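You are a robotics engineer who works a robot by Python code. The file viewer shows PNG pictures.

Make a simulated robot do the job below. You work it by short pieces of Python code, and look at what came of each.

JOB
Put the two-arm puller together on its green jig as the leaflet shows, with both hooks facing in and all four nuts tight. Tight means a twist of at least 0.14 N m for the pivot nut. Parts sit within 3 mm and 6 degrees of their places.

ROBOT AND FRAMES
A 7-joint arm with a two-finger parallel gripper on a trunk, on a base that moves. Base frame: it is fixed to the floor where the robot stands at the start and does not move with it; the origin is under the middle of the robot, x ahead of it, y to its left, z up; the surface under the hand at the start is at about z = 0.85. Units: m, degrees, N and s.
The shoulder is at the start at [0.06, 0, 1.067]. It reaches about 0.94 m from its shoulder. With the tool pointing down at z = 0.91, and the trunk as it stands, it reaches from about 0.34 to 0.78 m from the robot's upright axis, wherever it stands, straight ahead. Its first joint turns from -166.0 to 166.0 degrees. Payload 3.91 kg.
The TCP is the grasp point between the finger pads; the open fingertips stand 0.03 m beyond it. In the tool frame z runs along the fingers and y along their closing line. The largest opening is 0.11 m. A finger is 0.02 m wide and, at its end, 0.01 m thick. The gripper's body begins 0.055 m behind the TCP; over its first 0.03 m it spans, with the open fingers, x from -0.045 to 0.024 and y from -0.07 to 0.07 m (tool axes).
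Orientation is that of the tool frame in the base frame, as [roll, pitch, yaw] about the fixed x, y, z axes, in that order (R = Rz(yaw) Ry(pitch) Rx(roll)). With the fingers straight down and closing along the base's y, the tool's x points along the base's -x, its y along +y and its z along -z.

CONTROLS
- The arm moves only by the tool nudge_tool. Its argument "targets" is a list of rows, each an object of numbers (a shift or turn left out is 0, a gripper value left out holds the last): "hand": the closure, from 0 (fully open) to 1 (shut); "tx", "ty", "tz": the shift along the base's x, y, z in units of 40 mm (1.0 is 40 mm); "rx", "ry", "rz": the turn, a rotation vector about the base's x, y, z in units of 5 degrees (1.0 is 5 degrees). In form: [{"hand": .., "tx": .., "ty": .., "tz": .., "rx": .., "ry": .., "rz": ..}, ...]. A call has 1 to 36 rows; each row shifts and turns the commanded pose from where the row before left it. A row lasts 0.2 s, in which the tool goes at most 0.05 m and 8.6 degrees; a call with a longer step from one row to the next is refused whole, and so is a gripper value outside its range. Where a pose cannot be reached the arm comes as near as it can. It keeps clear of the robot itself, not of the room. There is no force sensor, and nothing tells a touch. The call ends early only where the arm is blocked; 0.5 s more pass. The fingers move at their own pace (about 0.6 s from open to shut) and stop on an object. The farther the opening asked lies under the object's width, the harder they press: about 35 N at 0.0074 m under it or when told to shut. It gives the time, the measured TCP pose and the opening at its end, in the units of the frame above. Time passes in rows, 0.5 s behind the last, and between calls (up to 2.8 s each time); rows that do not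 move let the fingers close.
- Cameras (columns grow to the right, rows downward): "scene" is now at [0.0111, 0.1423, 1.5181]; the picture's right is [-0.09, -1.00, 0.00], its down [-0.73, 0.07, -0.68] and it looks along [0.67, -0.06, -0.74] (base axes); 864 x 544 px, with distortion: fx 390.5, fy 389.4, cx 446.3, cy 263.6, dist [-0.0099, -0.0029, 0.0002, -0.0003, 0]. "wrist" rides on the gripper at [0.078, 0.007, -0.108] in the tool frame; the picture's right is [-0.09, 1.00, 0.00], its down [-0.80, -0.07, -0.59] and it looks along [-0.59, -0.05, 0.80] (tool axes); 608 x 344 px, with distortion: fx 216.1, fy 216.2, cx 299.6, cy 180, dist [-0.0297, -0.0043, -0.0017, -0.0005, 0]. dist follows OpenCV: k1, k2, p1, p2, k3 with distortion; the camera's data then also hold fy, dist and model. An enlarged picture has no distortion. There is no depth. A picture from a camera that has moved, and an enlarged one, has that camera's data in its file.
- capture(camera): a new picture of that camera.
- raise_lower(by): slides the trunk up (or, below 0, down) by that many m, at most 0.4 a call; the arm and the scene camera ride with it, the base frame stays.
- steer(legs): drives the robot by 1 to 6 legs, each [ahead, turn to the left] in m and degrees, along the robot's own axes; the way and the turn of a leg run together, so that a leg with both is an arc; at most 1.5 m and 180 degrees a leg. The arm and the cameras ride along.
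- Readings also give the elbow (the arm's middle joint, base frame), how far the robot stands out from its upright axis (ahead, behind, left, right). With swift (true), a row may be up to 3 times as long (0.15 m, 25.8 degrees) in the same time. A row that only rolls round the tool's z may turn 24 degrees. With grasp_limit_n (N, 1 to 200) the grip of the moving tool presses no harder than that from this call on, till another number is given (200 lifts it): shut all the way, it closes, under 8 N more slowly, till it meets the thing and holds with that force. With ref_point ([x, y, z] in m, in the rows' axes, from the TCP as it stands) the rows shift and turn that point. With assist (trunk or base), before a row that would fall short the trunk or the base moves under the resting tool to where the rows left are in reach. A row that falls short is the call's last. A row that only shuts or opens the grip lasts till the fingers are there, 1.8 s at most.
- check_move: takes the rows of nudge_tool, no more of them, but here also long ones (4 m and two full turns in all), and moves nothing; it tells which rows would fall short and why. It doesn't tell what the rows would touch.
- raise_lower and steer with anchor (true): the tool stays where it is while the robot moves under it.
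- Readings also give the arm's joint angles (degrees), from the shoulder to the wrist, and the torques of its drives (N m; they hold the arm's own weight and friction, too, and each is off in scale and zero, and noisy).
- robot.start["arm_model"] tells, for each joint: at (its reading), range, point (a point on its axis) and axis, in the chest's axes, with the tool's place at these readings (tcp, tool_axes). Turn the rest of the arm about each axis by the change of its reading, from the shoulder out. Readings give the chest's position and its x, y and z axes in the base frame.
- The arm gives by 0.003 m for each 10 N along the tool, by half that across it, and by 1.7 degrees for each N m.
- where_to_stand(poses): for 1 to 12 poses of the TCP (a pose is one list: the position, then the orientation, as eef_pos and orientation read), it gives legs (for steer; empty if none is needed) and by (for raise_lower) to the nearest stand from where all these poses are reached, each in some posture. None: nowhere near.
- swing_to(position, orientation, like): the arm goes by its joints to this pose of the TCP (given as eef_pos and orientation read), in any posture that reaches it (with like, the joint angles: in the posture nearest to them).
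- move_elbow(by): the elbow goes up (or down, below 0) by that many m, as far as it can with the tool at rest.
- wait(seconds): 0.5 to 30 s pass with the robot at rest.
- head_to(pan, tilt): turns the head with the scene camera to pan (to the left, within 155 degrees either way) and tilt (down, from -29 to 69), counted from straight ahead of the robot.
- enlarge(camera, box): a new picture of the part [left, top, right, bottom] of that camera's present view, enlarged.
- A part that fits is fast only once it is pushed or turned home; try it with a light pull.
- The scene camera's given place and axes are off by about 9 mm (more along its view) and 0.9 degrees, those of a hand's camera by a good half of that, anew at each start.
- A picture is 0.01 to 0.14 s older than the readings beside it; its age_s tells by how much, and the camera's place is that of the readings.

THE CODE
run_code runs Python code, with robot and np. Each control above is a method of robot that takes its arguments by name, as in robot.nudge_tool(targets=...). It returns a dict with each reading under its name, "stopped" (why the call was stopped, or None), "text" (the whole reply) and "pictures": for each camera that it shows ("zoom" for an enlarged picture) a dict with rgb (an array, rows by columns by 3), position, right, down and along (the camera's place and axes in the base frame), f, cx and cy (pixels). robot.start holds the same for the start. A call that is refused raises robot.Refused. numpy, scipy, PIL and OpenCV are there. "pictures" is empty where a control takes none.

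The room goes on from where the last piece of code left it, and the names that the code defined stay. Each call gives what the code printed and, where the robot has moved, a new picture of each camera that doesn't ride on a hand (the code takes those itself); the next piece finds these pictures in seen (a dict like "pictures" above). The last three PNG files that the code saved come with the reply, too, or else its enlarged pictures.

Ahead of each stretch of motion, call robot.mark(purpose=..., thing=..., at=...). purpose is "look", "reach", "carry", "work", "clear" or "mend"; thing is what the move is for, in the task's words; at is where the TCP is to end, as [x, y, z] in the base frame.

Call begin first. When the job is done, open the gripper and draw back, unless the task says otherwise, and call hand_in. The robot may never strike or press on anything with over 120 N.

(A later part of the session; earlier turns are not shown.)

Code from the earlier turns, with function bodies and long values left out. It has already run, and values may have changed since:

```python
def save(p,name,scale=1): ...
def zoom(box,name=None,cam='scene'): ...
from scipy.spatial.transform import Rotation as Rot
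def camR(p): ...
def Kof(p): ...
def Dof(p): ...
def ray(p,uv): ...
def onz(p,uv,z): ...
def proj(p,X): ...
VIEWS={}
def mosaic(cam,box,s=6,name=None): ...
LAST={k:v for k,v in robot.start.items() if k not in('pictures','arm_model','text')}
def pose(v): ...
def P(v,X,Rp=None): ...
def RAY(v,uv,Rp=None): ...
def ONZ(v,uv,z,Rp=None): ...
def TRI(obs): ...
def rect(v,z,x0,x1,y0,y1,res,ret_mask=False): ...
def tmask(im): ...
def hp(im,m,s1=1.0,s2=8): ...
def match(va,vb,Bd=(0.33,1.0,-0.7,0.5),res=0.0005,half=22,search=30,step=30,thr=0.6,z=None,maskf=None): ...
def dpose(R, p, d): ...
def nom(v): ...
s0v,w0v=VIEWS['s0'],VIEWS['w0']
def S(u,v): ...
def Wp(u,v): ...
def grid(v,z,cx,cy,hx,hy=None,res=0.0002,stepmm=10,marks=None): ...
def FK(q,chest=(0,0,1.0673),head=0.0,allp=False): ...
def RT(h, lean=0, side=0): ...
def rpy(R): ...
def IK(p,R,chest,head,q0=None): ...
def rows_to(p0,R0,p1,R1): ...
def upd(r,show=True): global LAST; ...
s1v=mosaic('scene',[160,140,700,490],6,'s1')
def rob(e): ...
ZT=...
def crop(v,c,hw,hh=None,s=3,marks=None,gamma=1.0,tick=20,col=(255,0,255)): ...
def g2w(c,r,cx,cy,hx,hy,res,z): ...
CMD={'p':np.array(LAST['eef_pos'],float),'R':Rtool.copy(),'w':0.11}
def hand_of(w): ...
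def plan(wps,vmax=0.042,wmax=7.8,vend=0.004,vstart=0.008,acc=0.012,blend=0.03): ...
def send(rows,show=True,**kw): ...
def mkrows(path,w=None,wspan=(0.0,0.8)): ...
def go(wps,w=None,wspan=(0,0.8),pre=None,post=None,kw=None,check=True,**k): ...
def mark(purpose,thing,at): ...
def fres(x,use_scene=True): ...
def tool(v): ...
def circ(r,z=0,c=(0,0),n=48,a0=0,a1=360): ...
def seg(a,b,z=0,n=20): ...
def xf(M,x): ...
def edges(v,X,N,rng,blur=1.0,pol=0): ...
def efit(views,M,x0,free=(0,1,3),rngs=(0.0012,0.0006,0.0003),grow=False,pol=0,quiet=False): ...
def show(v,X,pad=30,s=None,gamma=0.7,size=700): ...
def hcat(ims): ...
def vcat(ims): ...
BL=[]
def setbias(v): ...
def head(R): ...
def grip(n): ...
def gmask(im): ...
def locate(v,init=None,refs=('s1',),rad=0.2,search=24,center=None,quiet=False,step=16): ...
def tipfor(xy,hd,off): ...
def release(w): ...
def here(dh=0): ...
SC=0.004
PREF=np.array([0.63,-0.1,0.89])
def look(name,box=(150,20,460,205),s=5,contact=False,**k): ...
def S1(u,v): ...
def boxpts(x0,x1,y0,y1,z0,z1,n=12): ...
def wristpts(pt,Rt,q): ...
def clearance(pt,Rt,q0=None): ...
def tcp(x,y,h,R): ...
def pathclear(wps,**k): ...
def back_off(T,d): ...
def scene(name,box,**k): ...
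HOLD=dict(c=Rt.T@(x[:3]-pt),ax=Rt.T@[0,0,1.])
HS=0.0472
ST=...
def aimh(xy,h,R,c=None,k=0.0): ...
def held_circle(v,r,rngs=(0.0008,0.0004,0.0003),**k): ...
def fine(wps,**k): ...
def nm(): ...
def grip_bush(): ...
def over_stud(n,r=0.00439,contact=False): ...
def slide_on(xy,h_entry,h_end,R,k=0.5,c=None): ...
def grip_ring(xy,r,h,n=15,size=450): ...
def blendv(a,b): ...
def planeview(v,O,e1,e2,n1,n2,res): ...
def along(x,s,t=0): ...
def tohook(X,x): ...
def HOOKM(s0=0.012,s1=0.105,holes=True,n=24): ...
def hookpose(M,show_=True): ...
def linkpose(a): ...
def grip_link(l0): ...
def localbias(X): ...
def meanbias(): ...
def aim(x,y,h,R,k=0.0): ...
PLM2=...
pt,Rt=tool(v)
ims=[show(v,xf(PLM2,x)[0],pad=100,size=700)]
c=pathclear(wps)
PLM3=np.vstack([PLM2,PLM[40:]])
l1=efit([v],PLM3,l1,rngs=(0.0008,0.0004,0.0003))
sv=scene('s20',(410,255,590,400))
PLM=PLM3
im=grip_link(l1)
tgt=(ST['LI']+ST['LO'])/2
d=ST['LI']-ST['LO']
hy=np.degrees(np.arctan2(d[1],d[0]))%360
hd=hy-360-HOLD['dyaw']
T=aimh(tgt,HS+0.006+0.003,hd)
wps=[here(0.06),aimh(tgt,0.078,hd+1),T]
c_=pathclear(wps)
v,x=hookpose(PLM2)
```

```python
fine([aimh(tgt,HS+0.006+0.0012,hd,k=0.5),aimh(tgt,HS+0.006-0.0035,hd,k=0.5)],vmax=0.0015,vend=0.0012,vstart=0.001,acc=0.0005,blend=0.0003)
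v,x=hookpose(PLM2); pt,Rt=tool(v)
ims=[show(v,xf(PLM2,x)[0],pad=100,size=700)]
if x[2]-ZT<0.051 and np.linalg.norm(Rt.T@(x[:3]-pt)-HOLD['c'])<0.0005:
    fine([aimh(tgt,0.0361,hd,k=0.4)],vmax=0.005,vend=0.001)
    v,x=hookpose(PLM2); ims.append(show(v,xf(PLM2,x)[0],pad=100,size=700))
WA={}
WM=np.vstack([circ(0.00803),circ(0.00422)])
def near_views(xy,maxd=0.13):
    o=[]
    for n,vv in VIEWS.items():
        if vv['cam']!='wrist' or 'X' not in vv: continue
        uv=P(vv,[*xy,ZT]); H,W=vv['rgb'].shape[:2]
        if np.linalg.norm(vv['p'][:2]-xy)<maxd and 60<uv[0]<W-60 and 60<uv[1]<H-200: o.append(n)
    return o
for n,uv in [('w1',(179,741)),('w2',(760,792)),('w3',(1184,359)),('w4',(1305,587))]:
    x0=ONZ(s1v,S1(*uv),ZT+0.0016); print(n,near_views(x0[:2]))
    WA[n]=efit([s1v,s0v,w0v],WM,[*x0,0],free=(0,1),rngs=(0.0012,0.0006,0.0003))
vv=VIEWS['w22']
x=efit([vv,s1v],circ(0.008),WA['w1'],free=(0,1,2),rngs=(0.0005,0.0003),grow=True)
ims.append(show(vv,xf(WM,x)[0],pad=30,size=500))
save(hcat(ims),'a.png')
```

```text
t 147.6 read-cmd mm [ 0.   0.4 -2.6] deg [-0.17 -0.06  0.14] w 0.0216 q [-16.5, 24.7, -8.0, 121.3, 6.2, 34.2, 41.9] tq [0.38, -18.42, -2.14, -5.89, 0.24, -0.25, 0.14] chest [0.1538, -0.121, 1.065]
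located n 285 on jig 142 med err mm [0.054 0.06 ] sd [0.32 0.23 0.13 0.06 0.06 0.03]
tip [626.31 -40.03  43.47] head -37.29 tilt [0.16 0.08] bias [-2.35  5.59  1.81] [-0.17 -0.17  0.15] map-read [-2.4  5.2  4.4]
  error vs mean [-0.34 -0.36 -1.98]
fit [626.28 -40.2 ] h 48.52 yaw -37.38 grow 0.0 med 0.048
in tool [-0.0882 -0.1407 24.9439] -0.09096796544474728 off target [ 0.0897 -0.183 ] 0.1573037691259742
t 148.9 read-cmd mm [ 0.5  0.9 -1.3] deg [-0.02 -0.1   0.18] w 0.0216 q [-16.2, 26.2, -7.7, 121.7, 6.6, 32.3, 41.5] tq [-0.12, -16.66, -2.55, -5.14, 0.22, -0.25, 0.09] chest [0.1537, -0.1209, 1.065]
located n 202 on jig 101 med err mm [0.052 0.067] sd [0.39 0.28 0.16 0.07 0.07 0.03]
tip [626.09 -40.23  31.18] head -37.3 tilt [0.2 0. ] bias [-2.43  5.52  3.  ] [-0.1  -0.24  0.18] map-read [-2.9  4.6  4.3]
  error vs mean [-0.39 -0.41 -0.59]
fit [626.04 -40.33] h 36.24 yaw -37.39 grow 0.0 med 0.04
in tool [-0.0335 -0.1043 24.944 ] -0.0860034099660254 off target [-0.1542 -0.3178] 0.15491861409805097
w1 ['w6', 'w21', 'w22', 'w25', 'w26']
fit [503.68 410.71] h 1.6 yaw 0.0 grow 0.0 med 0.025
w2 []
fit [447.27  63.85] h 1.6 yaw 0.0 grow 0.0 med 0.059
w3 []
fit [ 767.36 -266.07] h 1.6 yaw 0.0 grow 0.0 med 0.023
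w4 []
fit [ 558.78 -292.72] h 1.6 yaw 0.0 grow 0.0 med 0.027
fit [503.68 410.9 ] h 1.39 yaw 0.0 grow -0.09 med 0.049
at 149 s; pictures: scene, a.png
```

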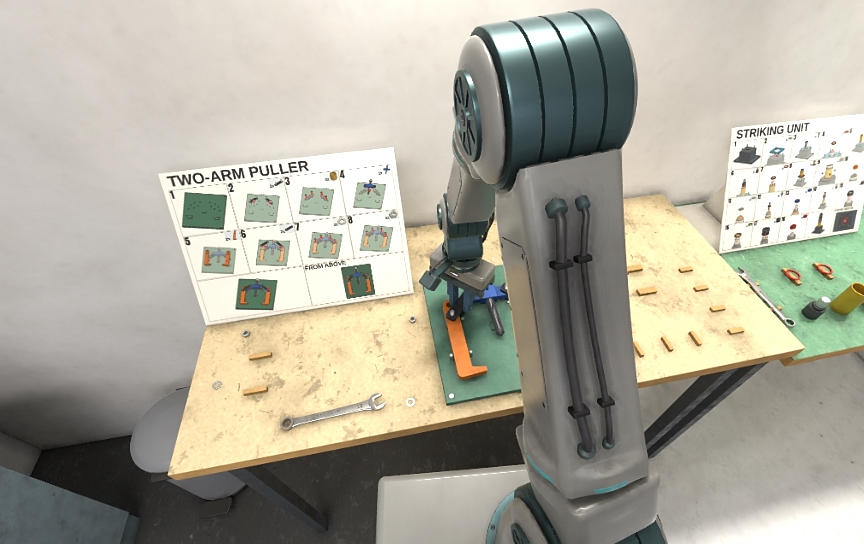

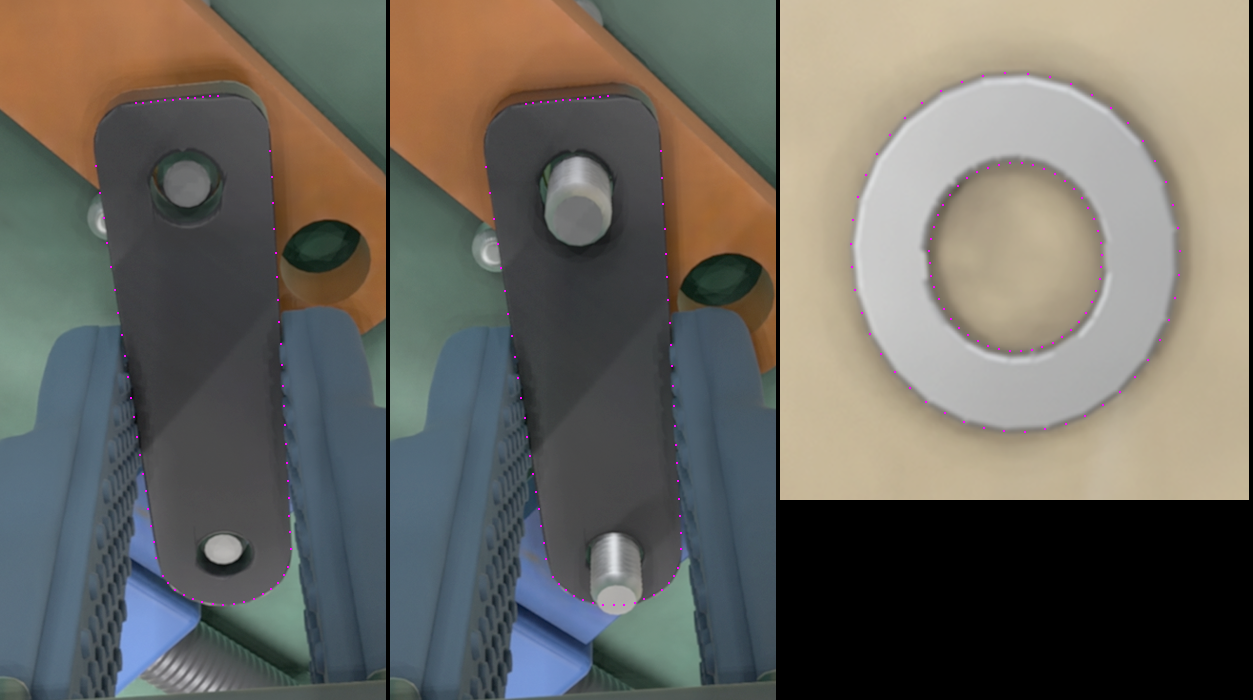

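```python
WA['w1'][:2]=[0.50368,0.4108]
T=aim(*WA['w1'][:2],0.0,10)
wps=[here(0.04),back_off(T,0.06),T]
c=pathclear(wps); assert c.min()>=12
mark('clear','plain link (left)',here(0.04)[0])
send(release(0.031),show=False)
mark('reach','washer',T[0])
r=go(wps,vend=0.001,acc=0.007,blend=0.02)
v=look(nm(),box=(130,10,480,205))
x=efit([v],WM,WA['w1'],free=(0,1),rngs=(0.0006,0.0003))
save(show(v,xf(WM,x)[0],pad=200,size=1000),'a.png')
sv=scene('s21',(410,255,590,400)); save(sv,'b.png',1.0)
```

```text
clearance leaflet/wall mm [ 82 214] rows 17
t 153.7 read-cmd mm [ 1.4  0.2 -0.1] deg [-0.07  0.06 -0.2 ] w 0.0311 q [-56.3, 49.2, 6.3, 82.2, -6.2, 49.0, 55.2] tq [-0.07, -22.29, -1.88, -4.57, 0.12, -0.11, 0.18] chest [0.1535, -0.1211, 1.0651]
located n 126 on jig 0 med err mm [0.043 0.037] sd [0.98 0.66 0.38 0.11 0.14 0.06]
tip [504.98 409.94   0.79] head 9.75 tilt [-0.21  0.07] bias [-0.72  6.93  4.4 ] [ 0.04  0.08 -0.25] map-read [-2.1  6.7  4.5]
  error vs mean [ 1.4  -0.89  0.78]
fit [503.71 410.84] h 1.6 yaw 0.0 grow 0.0 med 0.042
located n 528 on jig 287 med err mm [0.044 0.03 ] sd [0.12 0.1  0.05 0.09 0.1  0.03]
at 154 s; pictures: scene, a.png, b.png
```

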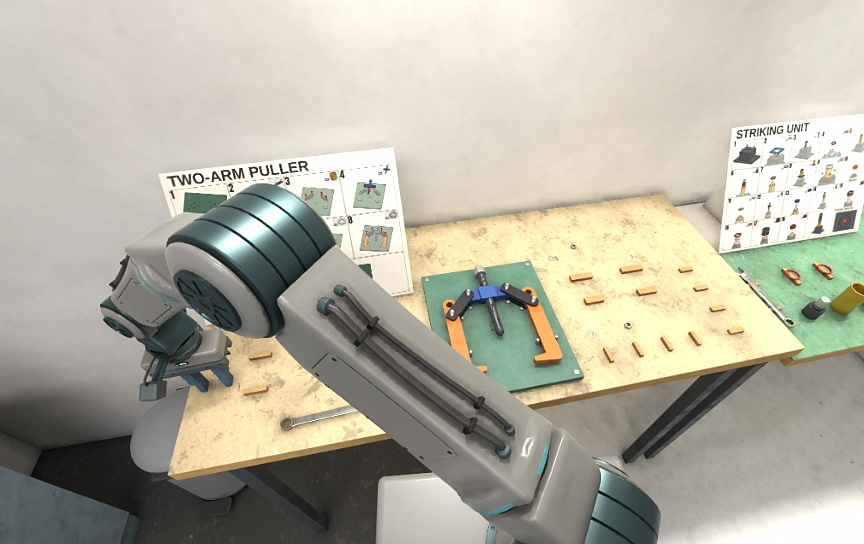

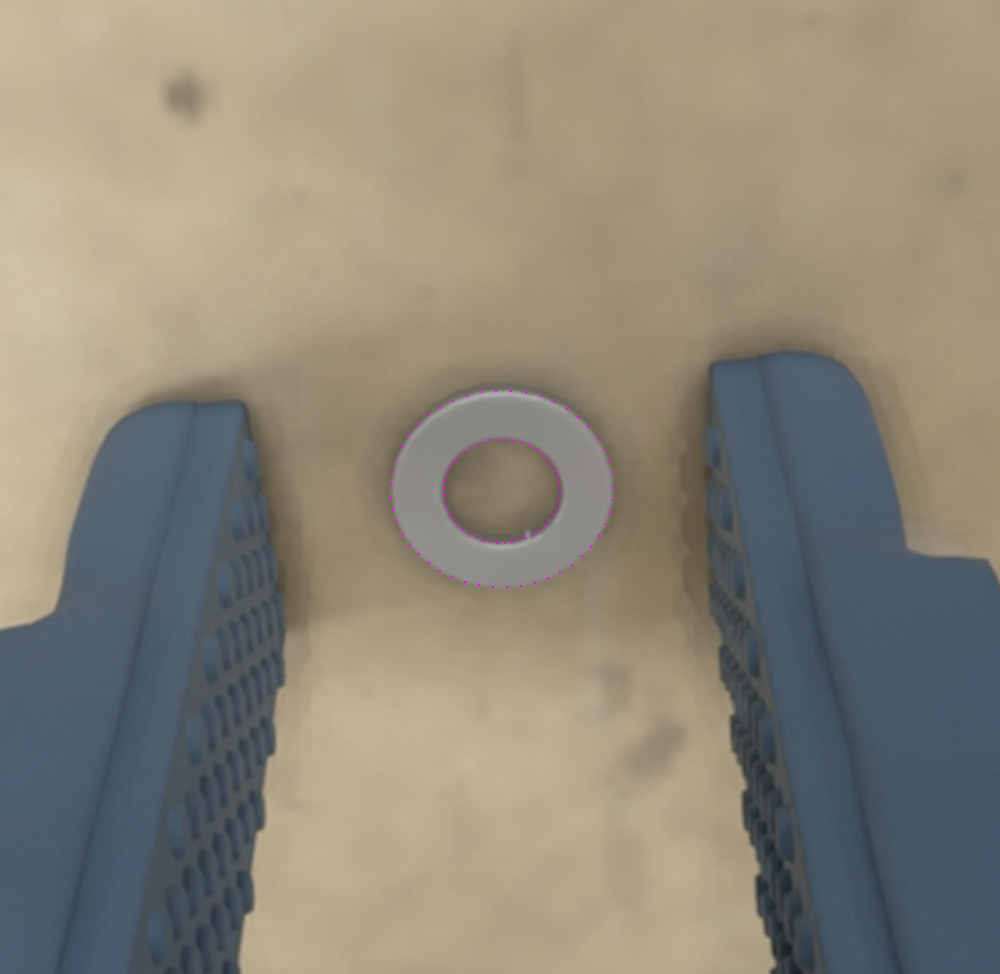

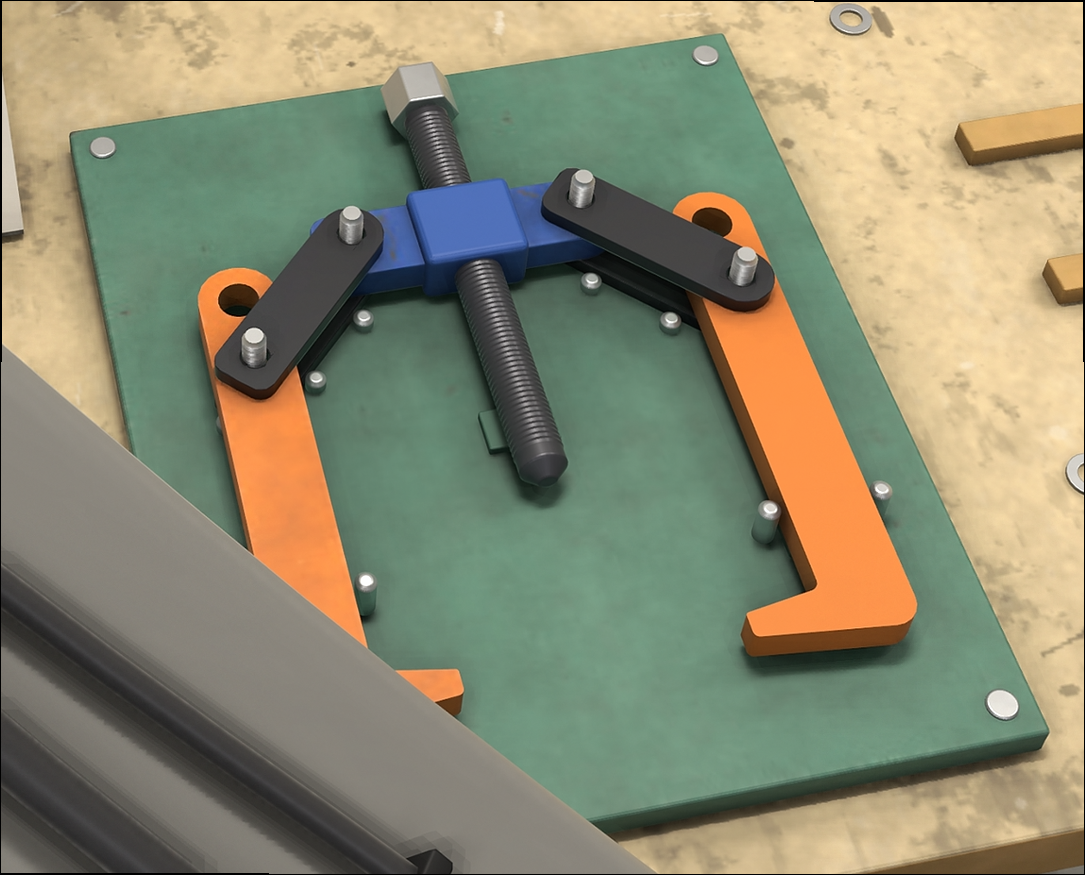

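```python
for b in BL:
    if (b['pt']+b['Rt']@[0,0,0.03])[2]-ZT<0.001: b['wt']=0.3
for n in ST:
    a=efit([sv],circ(0.003),[*ST[n],ZT+0.0471,0],free=(0,1),rngs=(0.001,0.0005,0.0003),quiet=True); ST[n]=a[:2]
print(ST)
def grip_washer(xy,n=15):
    CMD['w']=0; send([dict(hand=1.0)],grasp_limit_n=n)
    v=look(nm(),box=(130,10,480,205)); BL[-1]['wt']=0.2
    pt,Rt=tool(v); c=Rt.T@(np.array([xy[0],xy[1],ZT+0.0016])-pt); c[1]=0
    x=efit([v],WM,[*(pt+Rt@c)[:2],ZT+0.0016,0],free=(0,1),rngs=(0.0008,0.0005,0.0003))
    HOLD.update(c=Rt.T@(x[:3]-pt)); print(HOLD['c']*1000)
    return show(v,xf(WM,x)[0],pad=100,size=600)
im=grip_washer(WA['w1']); save(im,'a.png')
```

```text
{'RI': array([ 0.6597, -0.1385]), 'LO': array([ 0.6024, -0.0217]), 'RO': array([ 0.6227, -0.186 ]), 'LI': array([ 0.6501, -0.0583])}
t 155.1 read-cmd mm [ 0.6 -1.1  0.4] deg [-0.05 -0.03 -0.2 ] w 0.0144 q [-56.3, 49.1, 6.3, 82.3, -6.3, 48.9, 55.3] tq [-0.11, -20.91, -1.07, -5.04, 0.16, -0.46, 0.16] chest [0.1535, -0.1213, 1.065]
located n 141 on jig 0 med err mm [0.055 0.038] sd [1.24 0.78 0.47 0.13 0.18 0.07]
tip [505.17 409.31   0.87] head 9.76 tilt [-0.11  0.11] bias [-0.57  6.28  4.48] [ 0.08 -0.02 -0.24] map-read [-1.2  7.4  4. ]
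  error vs mean [ 1.25 -1.39  0.59]
fit [504.31 409.16] h 1.6 yaw 0.0 grow 0.0 med 0.054
[ 0.8701  0.0026 29.2761]
at 155 s; pictures: scene, a.png
```

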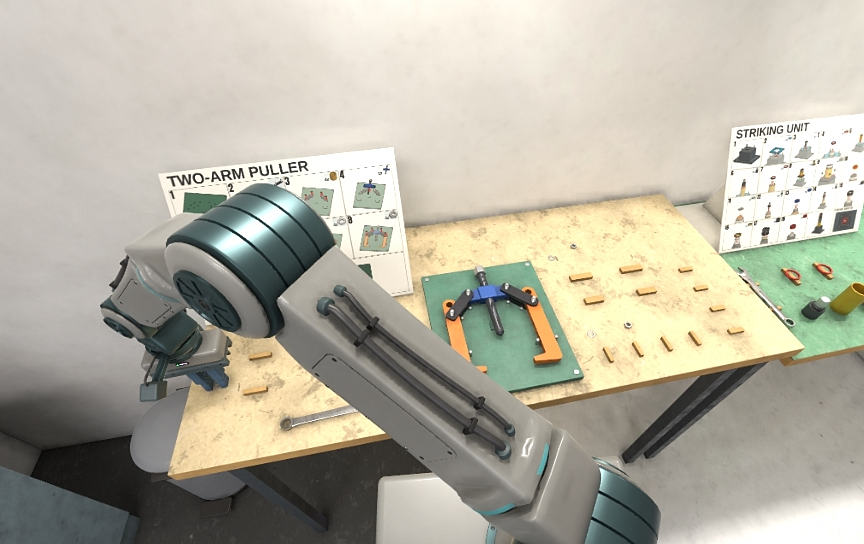

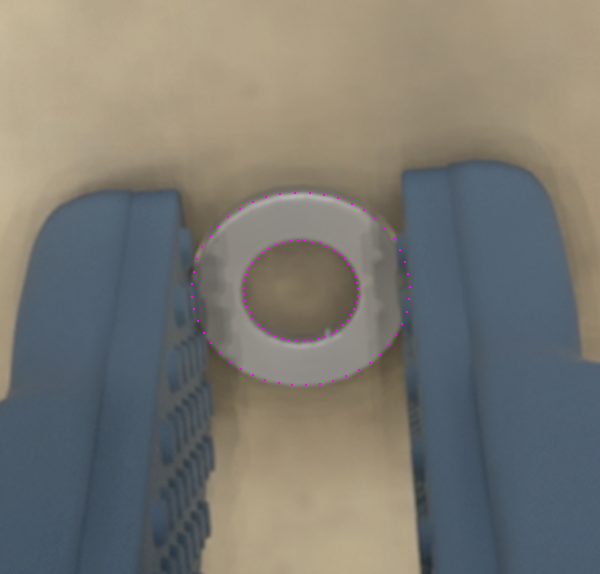

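```python
Rp=RT(7)
mark('carry','washer',aimh(ST['LO'],0.038,Rp)[0])
go([here(0.012)],vmax=0.008,vstart=0.002,vend=0.004,acc=0.002)
def washer_in_hand(n=None):
    v=look(nm(),box=(130,10,480,205)); pt,Rt=tool(v)
    x=efit([v],WM,[*(pt+Rt@HOLD['c']),0],free=(0,1),rngs=(0.0008,0.0005,0.0003)); c=Rt.T@(x[:3]-pt)
    print('in tool',(c*1000).round(2),'was',(HOLD['c']*1000).round(2), '' if n is None else ('off stud',((x[:2]-ST[n])*1000).round(2)))
    mk=xf(WM,x)[0] if n is None else np.vstack([xf(WM,x)[0],circ(0.003,ZT+HS,ST[n])[:,:3]])
    return v,x,c,show(v,mk,pad=100,size=600)
v,x,c,im=washer_in_hand(); ims=[im]
if np.linalg.norm(c-HOLD['c'])<0.0005 and LAST['width']>0.013:
    T=aimh(ST['LO'],HS+0.0016+0.0035,Rp)
    r=go([here(0.05),aimh(ST['LO'],0.07,Rp),T],vend=0.001,acc=0.007,blend=0.02)
    v,x,c,im=washer_in_hand('LO'); ims.append(im)
save(hcat(ims),'a.png')
```

```text
t 156.3 read-cmd mm [-0.5  1.5 -2.4] deg [-0.05 -0.03 -0.2 ] w 0.0143 q [-56.4, 48.1, 6.3, 82.4, -6.2, 49.8, 55.3] tq [0.14, -25.44, -0.71, -6.93, 0.14, -0.04, 0.17] chest [0.1537, -0.1208, 1.065]
located n 147 on jig 0 med err mm [0.038 0.029] sd [1.06 0.61 0.36 0.11 0.16 0.06]
tip [504.   409.77  10.46] head 9.77 tilt [-0.05  0.07] bias [-1.77  6.76  2.06] [ 0.04 -0.08 -0.22] map-read [-1.3  5.2  4.4]
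  error vs mean [-0.01 -0.82 -1.89]
fit [503.05 409.58] h 11.18 yaw 0.0 grow 0.0 med 0.054
in tool [ 0.98 -0.03 29.28] was [ 0.87  0.   29.28] 
t 160.0 read-cmd mm [ 0.1 -0.  -2.5] deg [ 0.17 -0.25 -0.2 ] w 0.0143 q [-10.9, 21.7, 2.2, 124.8, -1.3, 33.3, 7.6] tq [0.16, -17.11, -2.2, -5.38, 0.06, -0.29, 0.15] chest [0.1539, -0.1209, 1.065]
located n 325 on jig 59 med err mm [0.037 0.028] sd [0.33 0.25 0.17 0.06 0.06 0.03]
tip [603.03 -22.71  49.97] head 6.88 tilt [0.15 0.07] bias [-2.39  4.83  2.01] [ 0.   -0.13 -0.22] map-read [-2.5  4.9  4.5]
  error vs mean [-0.27 -1.15 -1.6 ]
fit [602.18 -22.82] h 50.69 yaw 0.0 grow 0.0 med 0.055
in tool [ 0.85 -0.01 29.28] was [ 0.87  0.   29.28] ('off stud', array([-0.17, -1.13]))
at 160 s; pictures: scene, a.png
```

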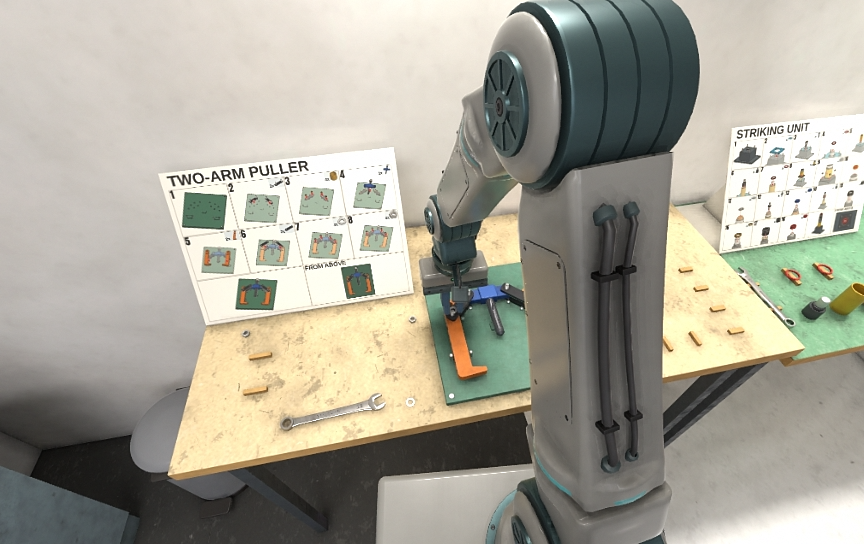

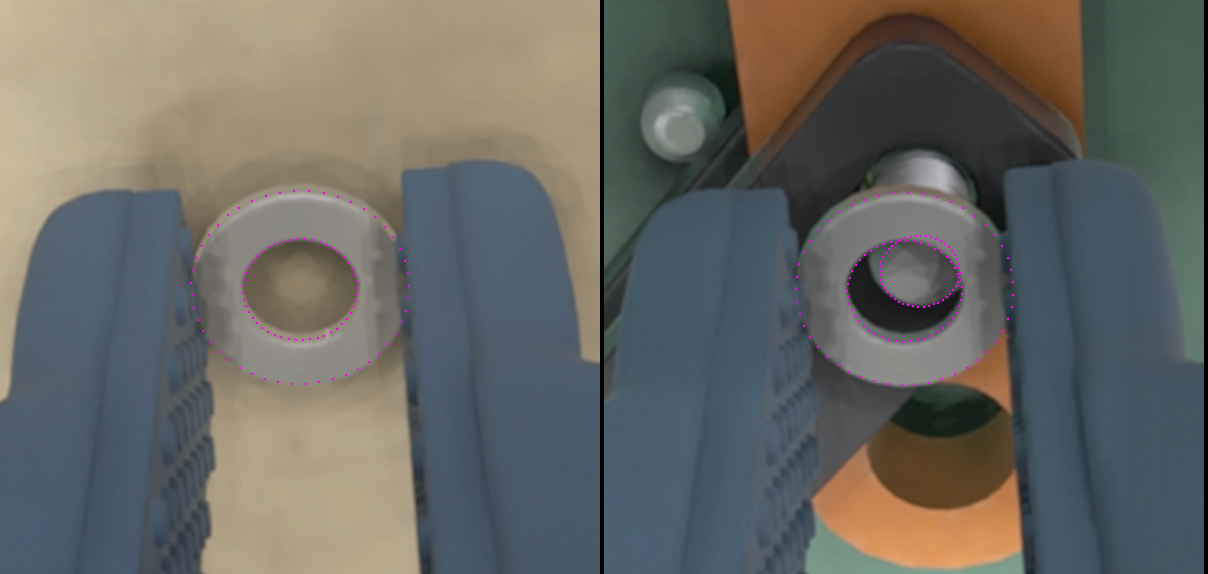

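```python
fine([aimh(ST['LO'],HS+0.0016+0.0012,Rp,k=0.5)],vmax=0.0015,vend=0.0007,vstart=0.0007,acc=0.0003)
v,x,c,im=washer_in_hand('LO'); save(im,'a.png')
```

```text
t 160.9 read-cmd mm [-1.3 -0.2 -1.7] deg [ 0.22 -0.43 -0.26] w 0.0143 q [-11.0, 21.9, 2.2, 124.8, -1.4, 33.1, 7.7] tq [-0.74, -16.71, -1.81, -5.84, 0.2, -0.28, 0.2] chest [0.1538, -0.121, 1.065]
located n 321 on jig 49 med err mm [0.045 0.035] sd [0.32 0.27 0.19 0.06 0.06 0.04]
tip [603.27 -21.87  49.21] head 6.91 tilt [0.21 0.09] bias [-2.33  5.03  2.68] [ 0.06 -0.27 -0.25] map-read [-1.   5.2  4.4]
  error vs mean [-0.18 -0.86 -0.8 ]
fit [602.43 -21.99] h 49.93 yaw 0.0 grow 0.0 med 0.051
in tool [ 0.85 -0.02 29.28] was [ 0.87  0.   29.28] ('off stud', array([ 0.07, -0.31]))
at 161 s; pictures: scene, a.png
```

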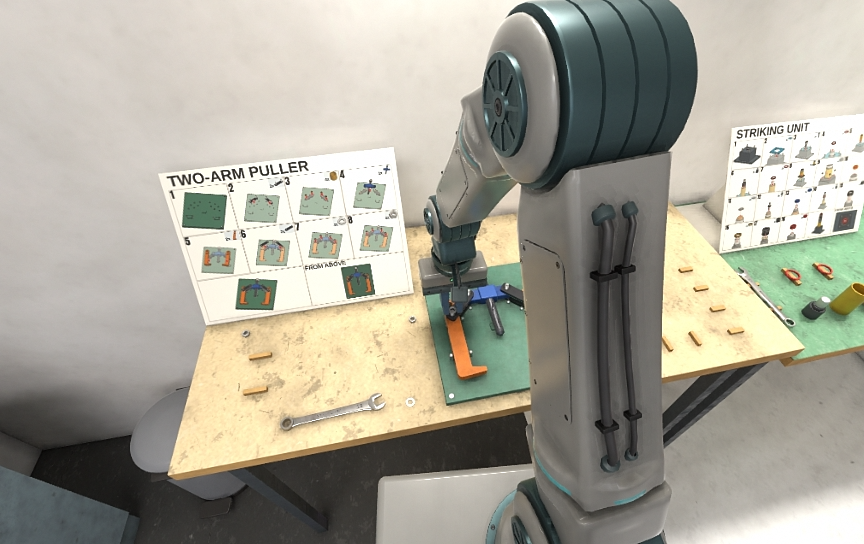

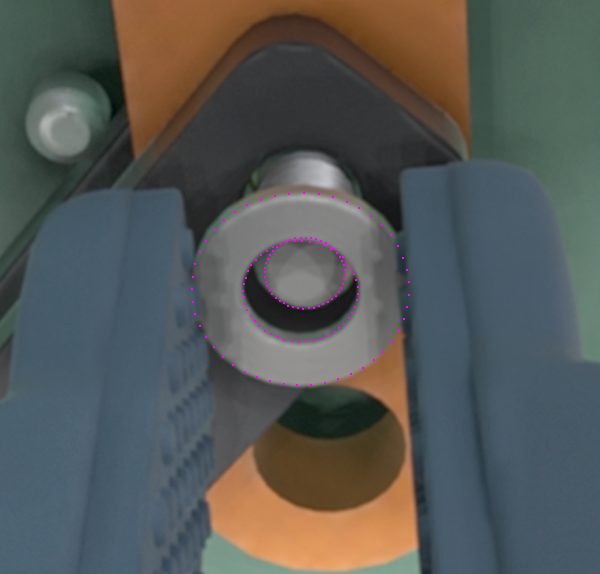

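```python
def down(d,dxy=(0,0),**k):
    dd=dict(vmax=0.002,vend=0.0012,vstart=0.001,acc=0.0006); dd.update(k)
    return fine([(CMD['p']+[dxy[0],dxy[1],-d],CMD['R'])],**dd)
down(0.006,(0,0.0001))
v,x,c,im=washer_in_hand('LO'); ims=[im]
if np.linalg.norm(c-HOLD['c'])<0.0006:
    down(x[2]-ZT-0.0385,vmax=0.003,vstart=0.002)
    v,x,c,im=washer_in_hand('LO'); ims.append(im)
save(hcat(ims),'a.png')
```

```text
t 162.1 read-cmd mm [ 0.2 -0.3 -2.8] deg [ 0.21 -0.33 -0.26] w 0.0143 q [-11.0, 22.7, 2.2, 124.9, -1.4, 32.2, 7.7] tq [-0.3, -17.11, -1.91, -5.57, 0.03, -0.31, 0.19] chest [0.1538, -0.121, 1.065]
located n 290 on jig 34 med err mm [0.033 0.035] sd [0.33 0.27 0.18 0.06 0.07 0.04]
tip [603.53 -22.08  42.88] head 6.9 tilt [0.17 0.11] bias [-2.04  4.71  2.35] [ 0.09 -0.23 -0.27] map-read [-2.3  5.   5.2]
  error vs mean [ 0.12 -1.12 -1.05]
fit [602.57 -22.28] h 43.6 yaw 0.0 grow 0.0 med 0.038
in tool [ 0.98 -0.08 29.28] was [ 0.87  0.   29.28] ('off stud', array([ 0.21, -0.59]))
t 163.2 read-cmd mm [-0.1 -0.3 -1. ] deg [ 0.21 -0.33 -0.26] w 0.0143 q [-11.1, 23.4, 2.1, 125.0, -1.5, 31.4, 7.8] tq [-0.75, -17.68, -1.47, -5.8, 0.13, -0.18, 0.2] chest [0.1539, -0.1209, 1.065]
located n 255 on jig 15 med err mm [0.049 0.036] sd [0.41 0.29 0.22 0.07 0.08 0.04]
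tip [604.03 -21.82  37.6 ] head 6.91 tilt [0.16 0.09] bias [-1.54  4.98  2.17] [ 0.06 -0.22 -0.25] map-read [-1.5  5.2  3.2]
  error vs mean [ 0.6  -0.76 -1.12]
fit [602.77 -22.05] h 38.32 yaw 0.0 grow 0.0 med 0.039
in tool [ 1.28 -0.08 29.27] was [ 0.87  0.   29.28] ('off stud', array([ 0.41, -0.36]))
at 163 s; pictures: scene, a.png
```

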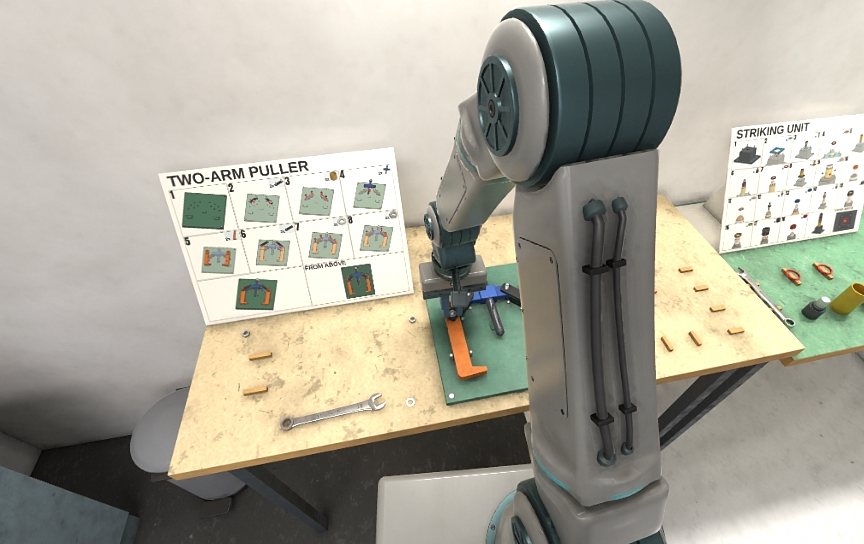

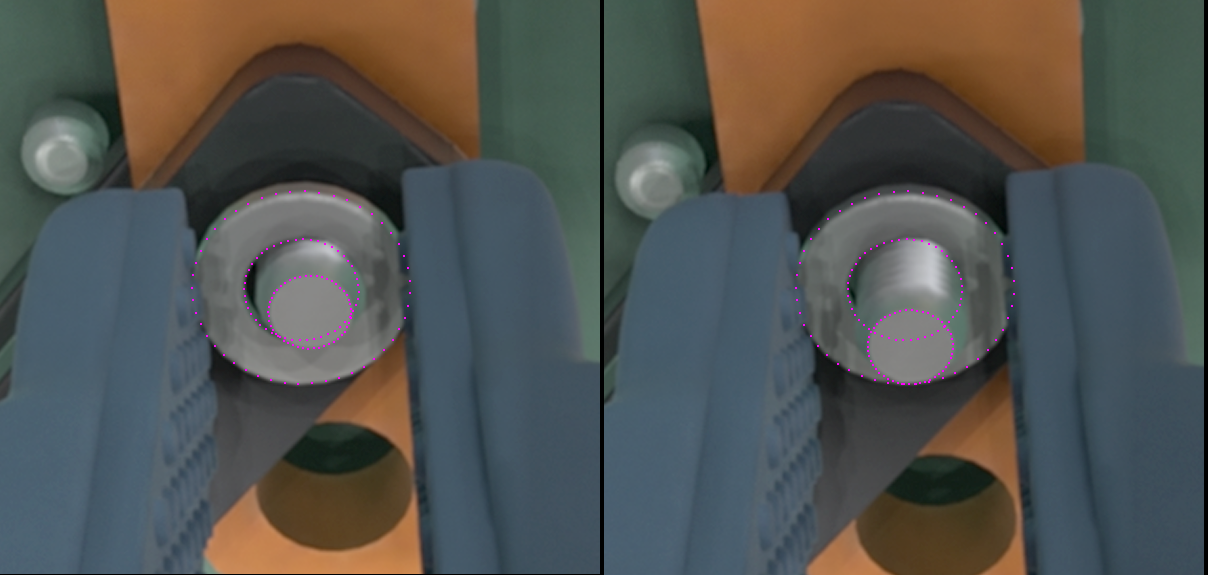

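```python
def localbias(X):
    B=np.array([b['b']-SC*(b['pt']-PREF) for b in BL]); r=np.array([b['r'] for b in BL]); pts=np.array([b['pt'] for b in BL])
    w=(np.exp(-np.sum((pts[:,:2]-X[:2])**2,1)/2/0.15**2)+0.15)*np.exp(-np.arange(len(BL))[::-1]/10.)*np.array([b.get('wt',1.) for b in BL])
    return (B*w[:,None]).sum(0)/w.sum(),(r*w[:,None]).sum(0)/w.sum()
def to_washer(n,hd,lift=0.028,via=None):
    T=aim(*WA[n][:2],0.0,hd)
    wps=[here(lift)]+(via or [])+[back_off(T,0.055),T]
    c=pathclear(wps); assert c.min()>=12
    mark('clear','washer',here(lift)[0])
    send(release(0.030),show=False)
    mark('reach','washer',T[0])
    r=go(wps,vend=0.001,acc=0.007,blend=0.015)
    v=look(nm(),box=(130,10,480,205)); BL[-1]['wt']=0.3
    x=efit([v],WM,WA[n],free=(0,1),rngs=(0.0008,0.0004,0.0003)); WA[n]=x
    return show(v,xf(WM,x)[0],pad=260,size=700)
im=to_washer('w2',15); save(im,'a.png')
sv=scene('s22',(410,255,590,345)); save(sv,'b.png',1.0)
```

```text
clearance leaflet/wall mm [100 255] rows 10
t 166.5 read-cmd mm [ 1.1  0.2 -2. ] deg [-0.04 -0.03 -0.16] w 0.0302 q [-30.8, 19.7, 6.1, 144.5, -7.4, 16.1, 29.2] tq [-0.59, -14.4, -1.44, -3.51, 0.19, -0.23, 0.17] chest [0.1537, -0.121, 1.0651]
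located n 120 on jig 5 med err mm [0.048 0.039] sd [0.7  0.46 0.22 0.08 0.1  0.04]
tip [447.64  62.79   0.93] head 14.89 tilt [-0.06 -0.05] bias [-2.31  4.68  3.48] [-0.06 -0.07 -0.28] map-read [-3.4  4.5  5.5]
  error vs mean [ 0.4  -1.02  0.93]
fit [447.24  63.73] h 1.6 yaw 0.0 grow 0.0 med 0.065
located n 17 on jig 17 med err mm [0.054 0.112] sd [3.59 3.46 2.6  2.99 3.09 1.73]
at 167 s; pictures: scene, a.png, b.png
```

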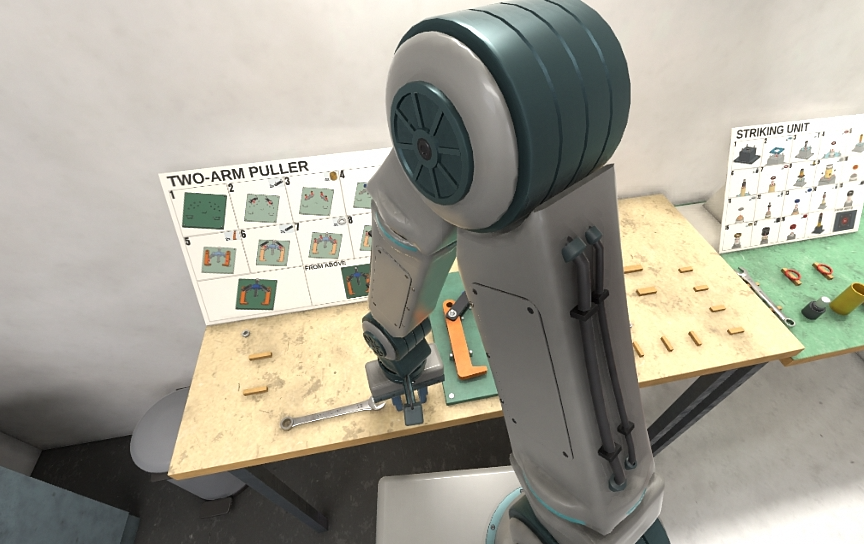

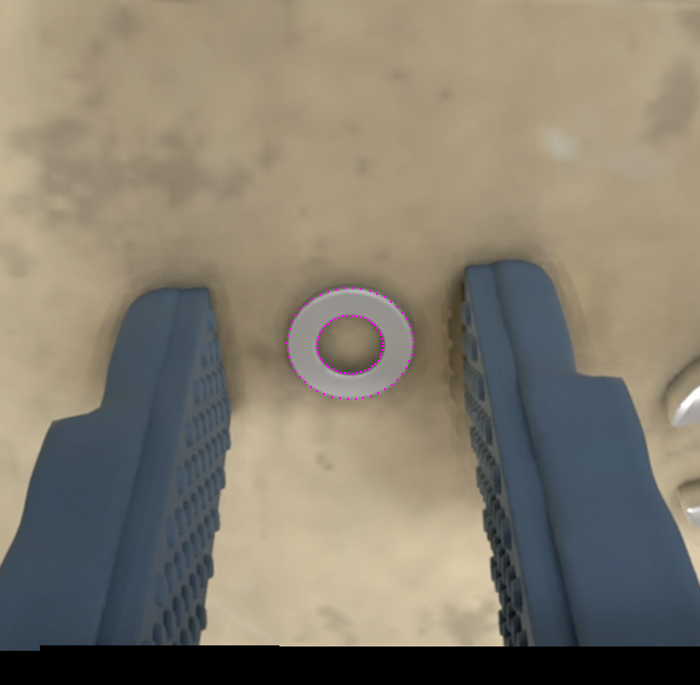

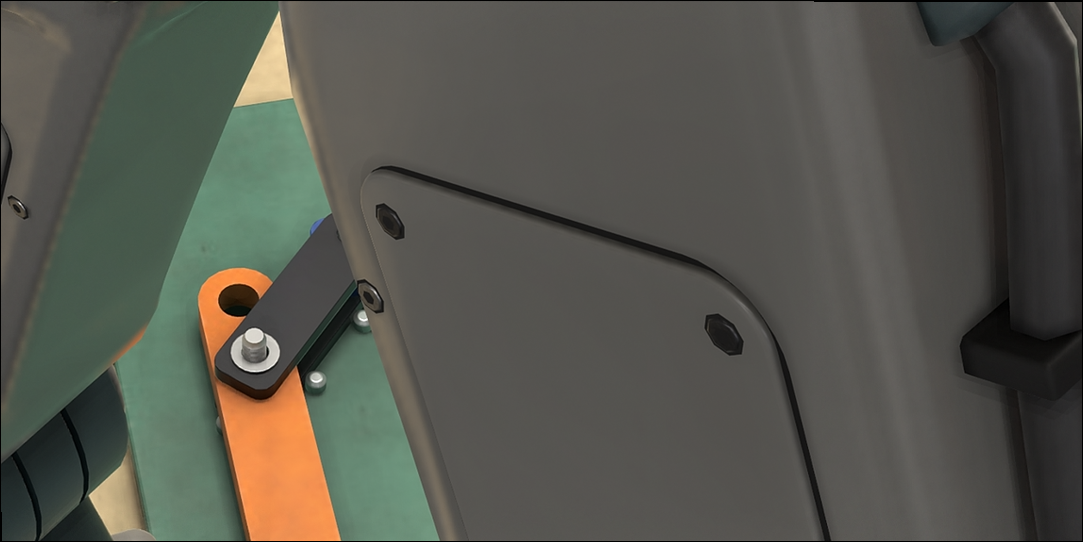

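```python
def carry_washer(n,st,hd,via=None):
    im=grip_washer(WA[n]); assert 0.0135<LAST['width']<0.0165 and abs(HOLD['c'][1])<0.0005
    Rp=RT(hd)
    mark('carry','washer',aimh(ST[st],0.038,Rp)[0])
    T=aimh(ST[st],HS+0.0016+0.0028,Rp)
    r=go([here(0.066)]+(via or [])+[aimh(ST[st],0.07,Rp),T],vend=0.0008,vstart=0.003,acc=0.006,blend=0.018)
    v,x,c,im2=washer_in_hand(st); save(hcat([im,im2]),'a.png'); return Rp,x
Rp,x=carry_washer('w2','LI',10)
```

```text
STOPPED t: 167.3
eef_pos: [0.4511, 0.0587, 0.8793]
orientation: [180.0, 0.0, -165.0]
width: 0.0248
joint angles: [-30.9, 19.7, 6.1, 144.5, -7.3, 16.1, 29.3]
joint torques: [-0.77, -13.94, -1.58, -4.04, 0.12, -0.18, 0.15]
elbow: [0.3539, -0.0344, 1.4102]
joints allow a turn about the tool's z of: [220.0, -260.0]
trunk travel left (down, up): [-0.511, 0.099]
robot x, y, heading: [0.1544, -0.1211, 0.5]
stands out: [0.355, 0.256, 0.258, 0.258]
chest position: [0.1537, -0.1209, 1.0649]
chest axes: [[1.0, 0.0083, 0.0], [-0.0083, 1.0, -0.0001], [0.0, 0.0001, 1.0]]
head pan, tilt: [-5.1, 47.5]
stopped in row 1: the arm was blocked; the commanded pose is now the measured one
t 167.3 read-cmd mm [ 1.1  0.6 -1.8] deg [-0.01 -0.12 -0.16] w 0.0248 q [-30.9, 19.7, 6.1, 144.5, -7.3, 16.1, 29.3] tq [-0.77, -13.94, -1.58, -4.04, 0.12, -0.18, 0.15] chest [0.1537, -0.1209, 1.0649]
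located n 111 on jig 5 med err mm [0.052 0.043] sd [0.79 0.52 0.25 0.1  0.12 0.04]
tip [447.7   63.19   1.15] head 14.89 tilt [-0.08 -0.05] bias [-2.24  5.08  3.7 ] [-0.06 -0.04 -0.28] map-read [-3.4  4.5  5.5]
  error vs mean [ 0.44 -0.54  1.08]
fit [447.23  63.73] h 1.6 yaw 0.0 grow 0.0 med 0.053
[ 0.3127  0.6402 29.5545]
Traceback (most recent call last):
  File "code75", line 9, in <module>
    Rp,x=carry_washer('w2','LI',10)
         ~~~~~~~~~~~~^^^^^^^^^^^^^^
  File "code75", line 3, in carry_washer
    im=grip_washer(WA[n]); assert 0.0135<LAST['width']<0.0165 and abs(HOLD['c'][1])<0.0005
                                  ^^^^^^^^^^^^^^^^^^^^^^^^^^^^^^^^^^^^^^^^^^^^^^^^^^^^^^^^
AssertionError
at 167 s; pictures: scene, 1406_zoom.png, 1407_zoom.png, 1408_zoom.png
```

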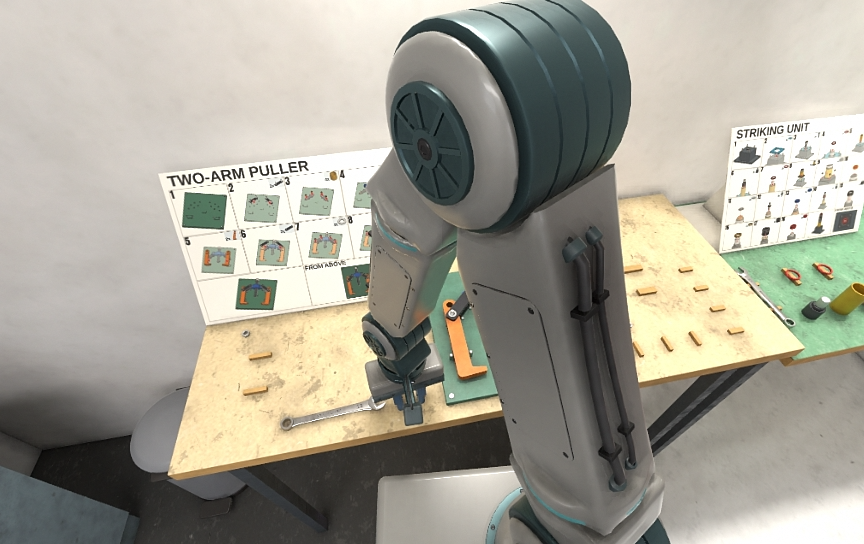

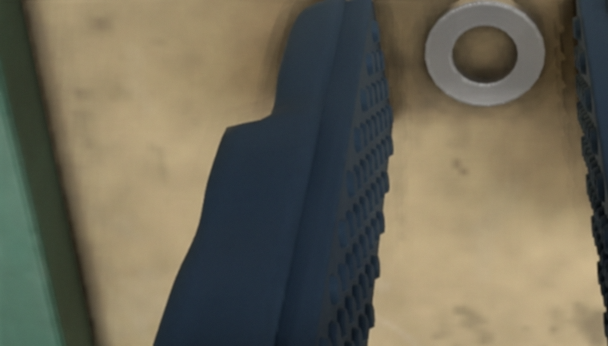

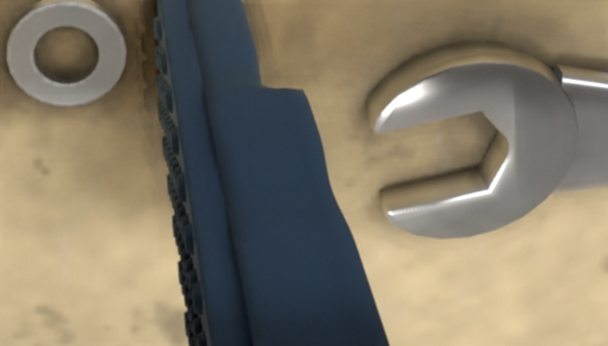

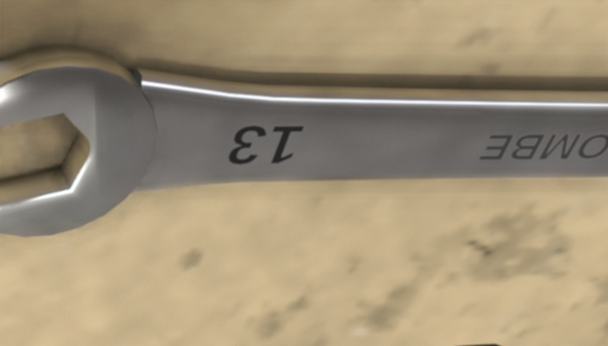

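```python
def resync():
    b=BL.pop(); mb,mr=localbias(b['pt'])
    CMD['p']=b['pt']-(mb+SC*(b['pt']-PREF)); CMD['R']=Rot.from_rotvec(-mr,degrees=True).as_matrix()@b['Rt']
resync()
def grip_washer(xy,n=13,dz=0.0):
    CMD['w']=0; CMD['p']=CMD['p']+[0,0,dz]
    send(([dict(tz=dz/0.04)] if dz else [])+[dict(hand=1.0)],grasp_limit_n=n)
    v=look(nm(),box=(130,10,480,205)); BL[-1]['wt']=0.2
    pt,Rt=tool(v); c=Rt.T@(np.array([xy[0],xy[1],ZT+0.0016])-pt); c[1]=0
    x=efit([v],WM,[*(pt+Rt@c)[:2],ZT+0.0016,0],free=(0,1),rngs=(0.0008,0.0005,0.0003))
    HOLD.update(c=Rt.T@(x[:3]-pt)); print(HOLD['c']*1000)
    return show(v,xf(WM,x)[0],pad=100,size=600)
im=grip_washer(WA['w2'],dz=-0.0003); save(im,'a.png')
```

```text
t 169.4 read-cmd mm [ 0.9  0.8 -2.8] deg [ 0.03 -0.2  -0.06] w 0.0147 q [-31.0, 19.7, 6.0, 144.5, -7.4, 16.1, 29.3] tq [-0.05, -14.28, -1.99, -2.66, 0.14, -0.22, 0.13] chest [0.1538, -0.121, 1.065]
located n 122 on jig 3 med err mm [0.058 0.045] sd [0.78 0.52 0.25 0.09 0.11 0.05]
tip [447.81  62.88   0.98] head 14.88 tilt [-0.05 -0.12] bias [-2.58  5.33  2.75] [-0.09 -0.16 -0.18] map-read [-3.5  4.5  5.6]
  error vs mean [ 0.1  -0.28  0.13]
fit [447.79  62.89] h 1.6 yaw 0.0 grow 0.0 med 0.049
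[ 0.0202  0.0194 29.3822]
at 169 s; pictures: scene, a.png
```

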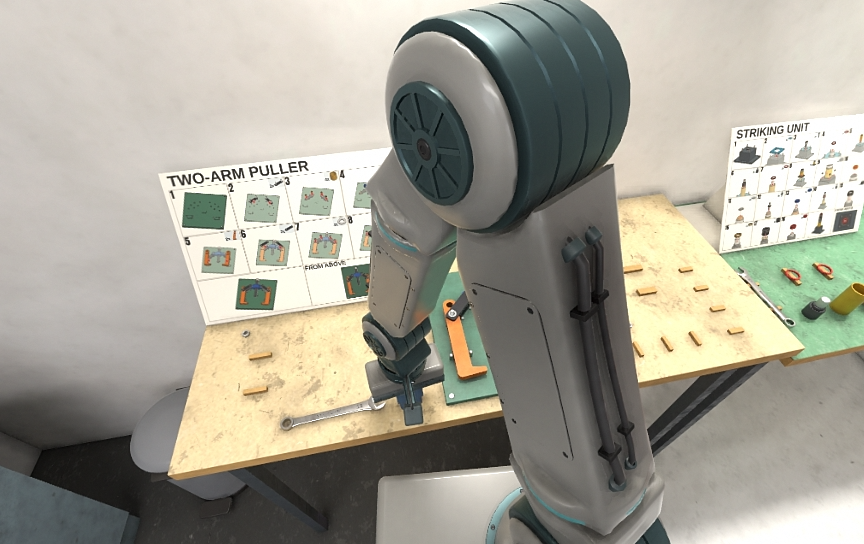

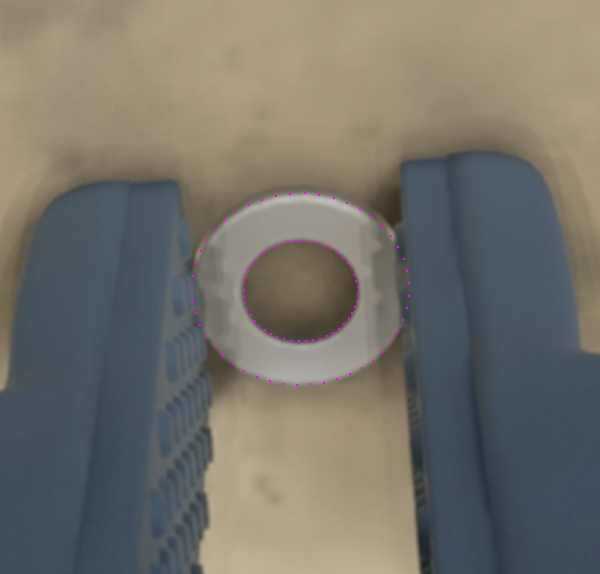

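```python
def carry_washer(st,hd,via=None,gap=0.003):
    assert 0.0135<LAST['width']<0.0165 and abs(HOLD['c'][1])<0.0005
    Rp=RT(hd)
    mark('carry','washer',aimh(ST[st],0.038,Rp)[0])
    T=aimh(ST[st],HS+0.0016+gap,Rp)
    r=go([here(0.066)]+(via or [])+[aimh(ST[st],0.07,Rp),T],vend=0.0008,vstart=0.003,acc=0.006,blend=0.018)
    v,x,c,im2=washer_in_hand(st); save(im2,'a.png'); return Rp,x
Rp,x=carry_washer('LI',10,gap=0.004)
```

```text
t 173.0 read-cmd mm [-0.7 -0.5 -0.9] deg [ 0.01 -0.21 -0.16] w 0.0146 q [-5.8, 25.7, 1.4, 117.0, -0.9, 37.3, -1.7] tq [-0.55, -19.34, -1.83, -5.78, 0.08, -0.22, 0.2] chest [0.1538, -0.121, 1.065]
located n 230 on jig 135 med err mm [0.058 0.04 ] sd [0.43 0.23 0.1  0.06 0.09 0.02]
tip [650.48 -58.39  52.64] head 9.92 tilt [0.05 0.07] bias [-1.63  5.16  3.23] [ 0.06 -0.17 -0.24] map-read [-0.9  5.7  4.1]
  error vs mean [ 0.36 -0.08  0.46]
fit [650.47 -58.43] h 53.26 yaw 0.0 grow 0.0 med 0.043
in tool [ 0.02 -0.04 29.38] was [ 0.02  0.02 29.38] ('off stud', array([ 0.4, -0.1]))
at 173 s; pictures: scene, a.png
```

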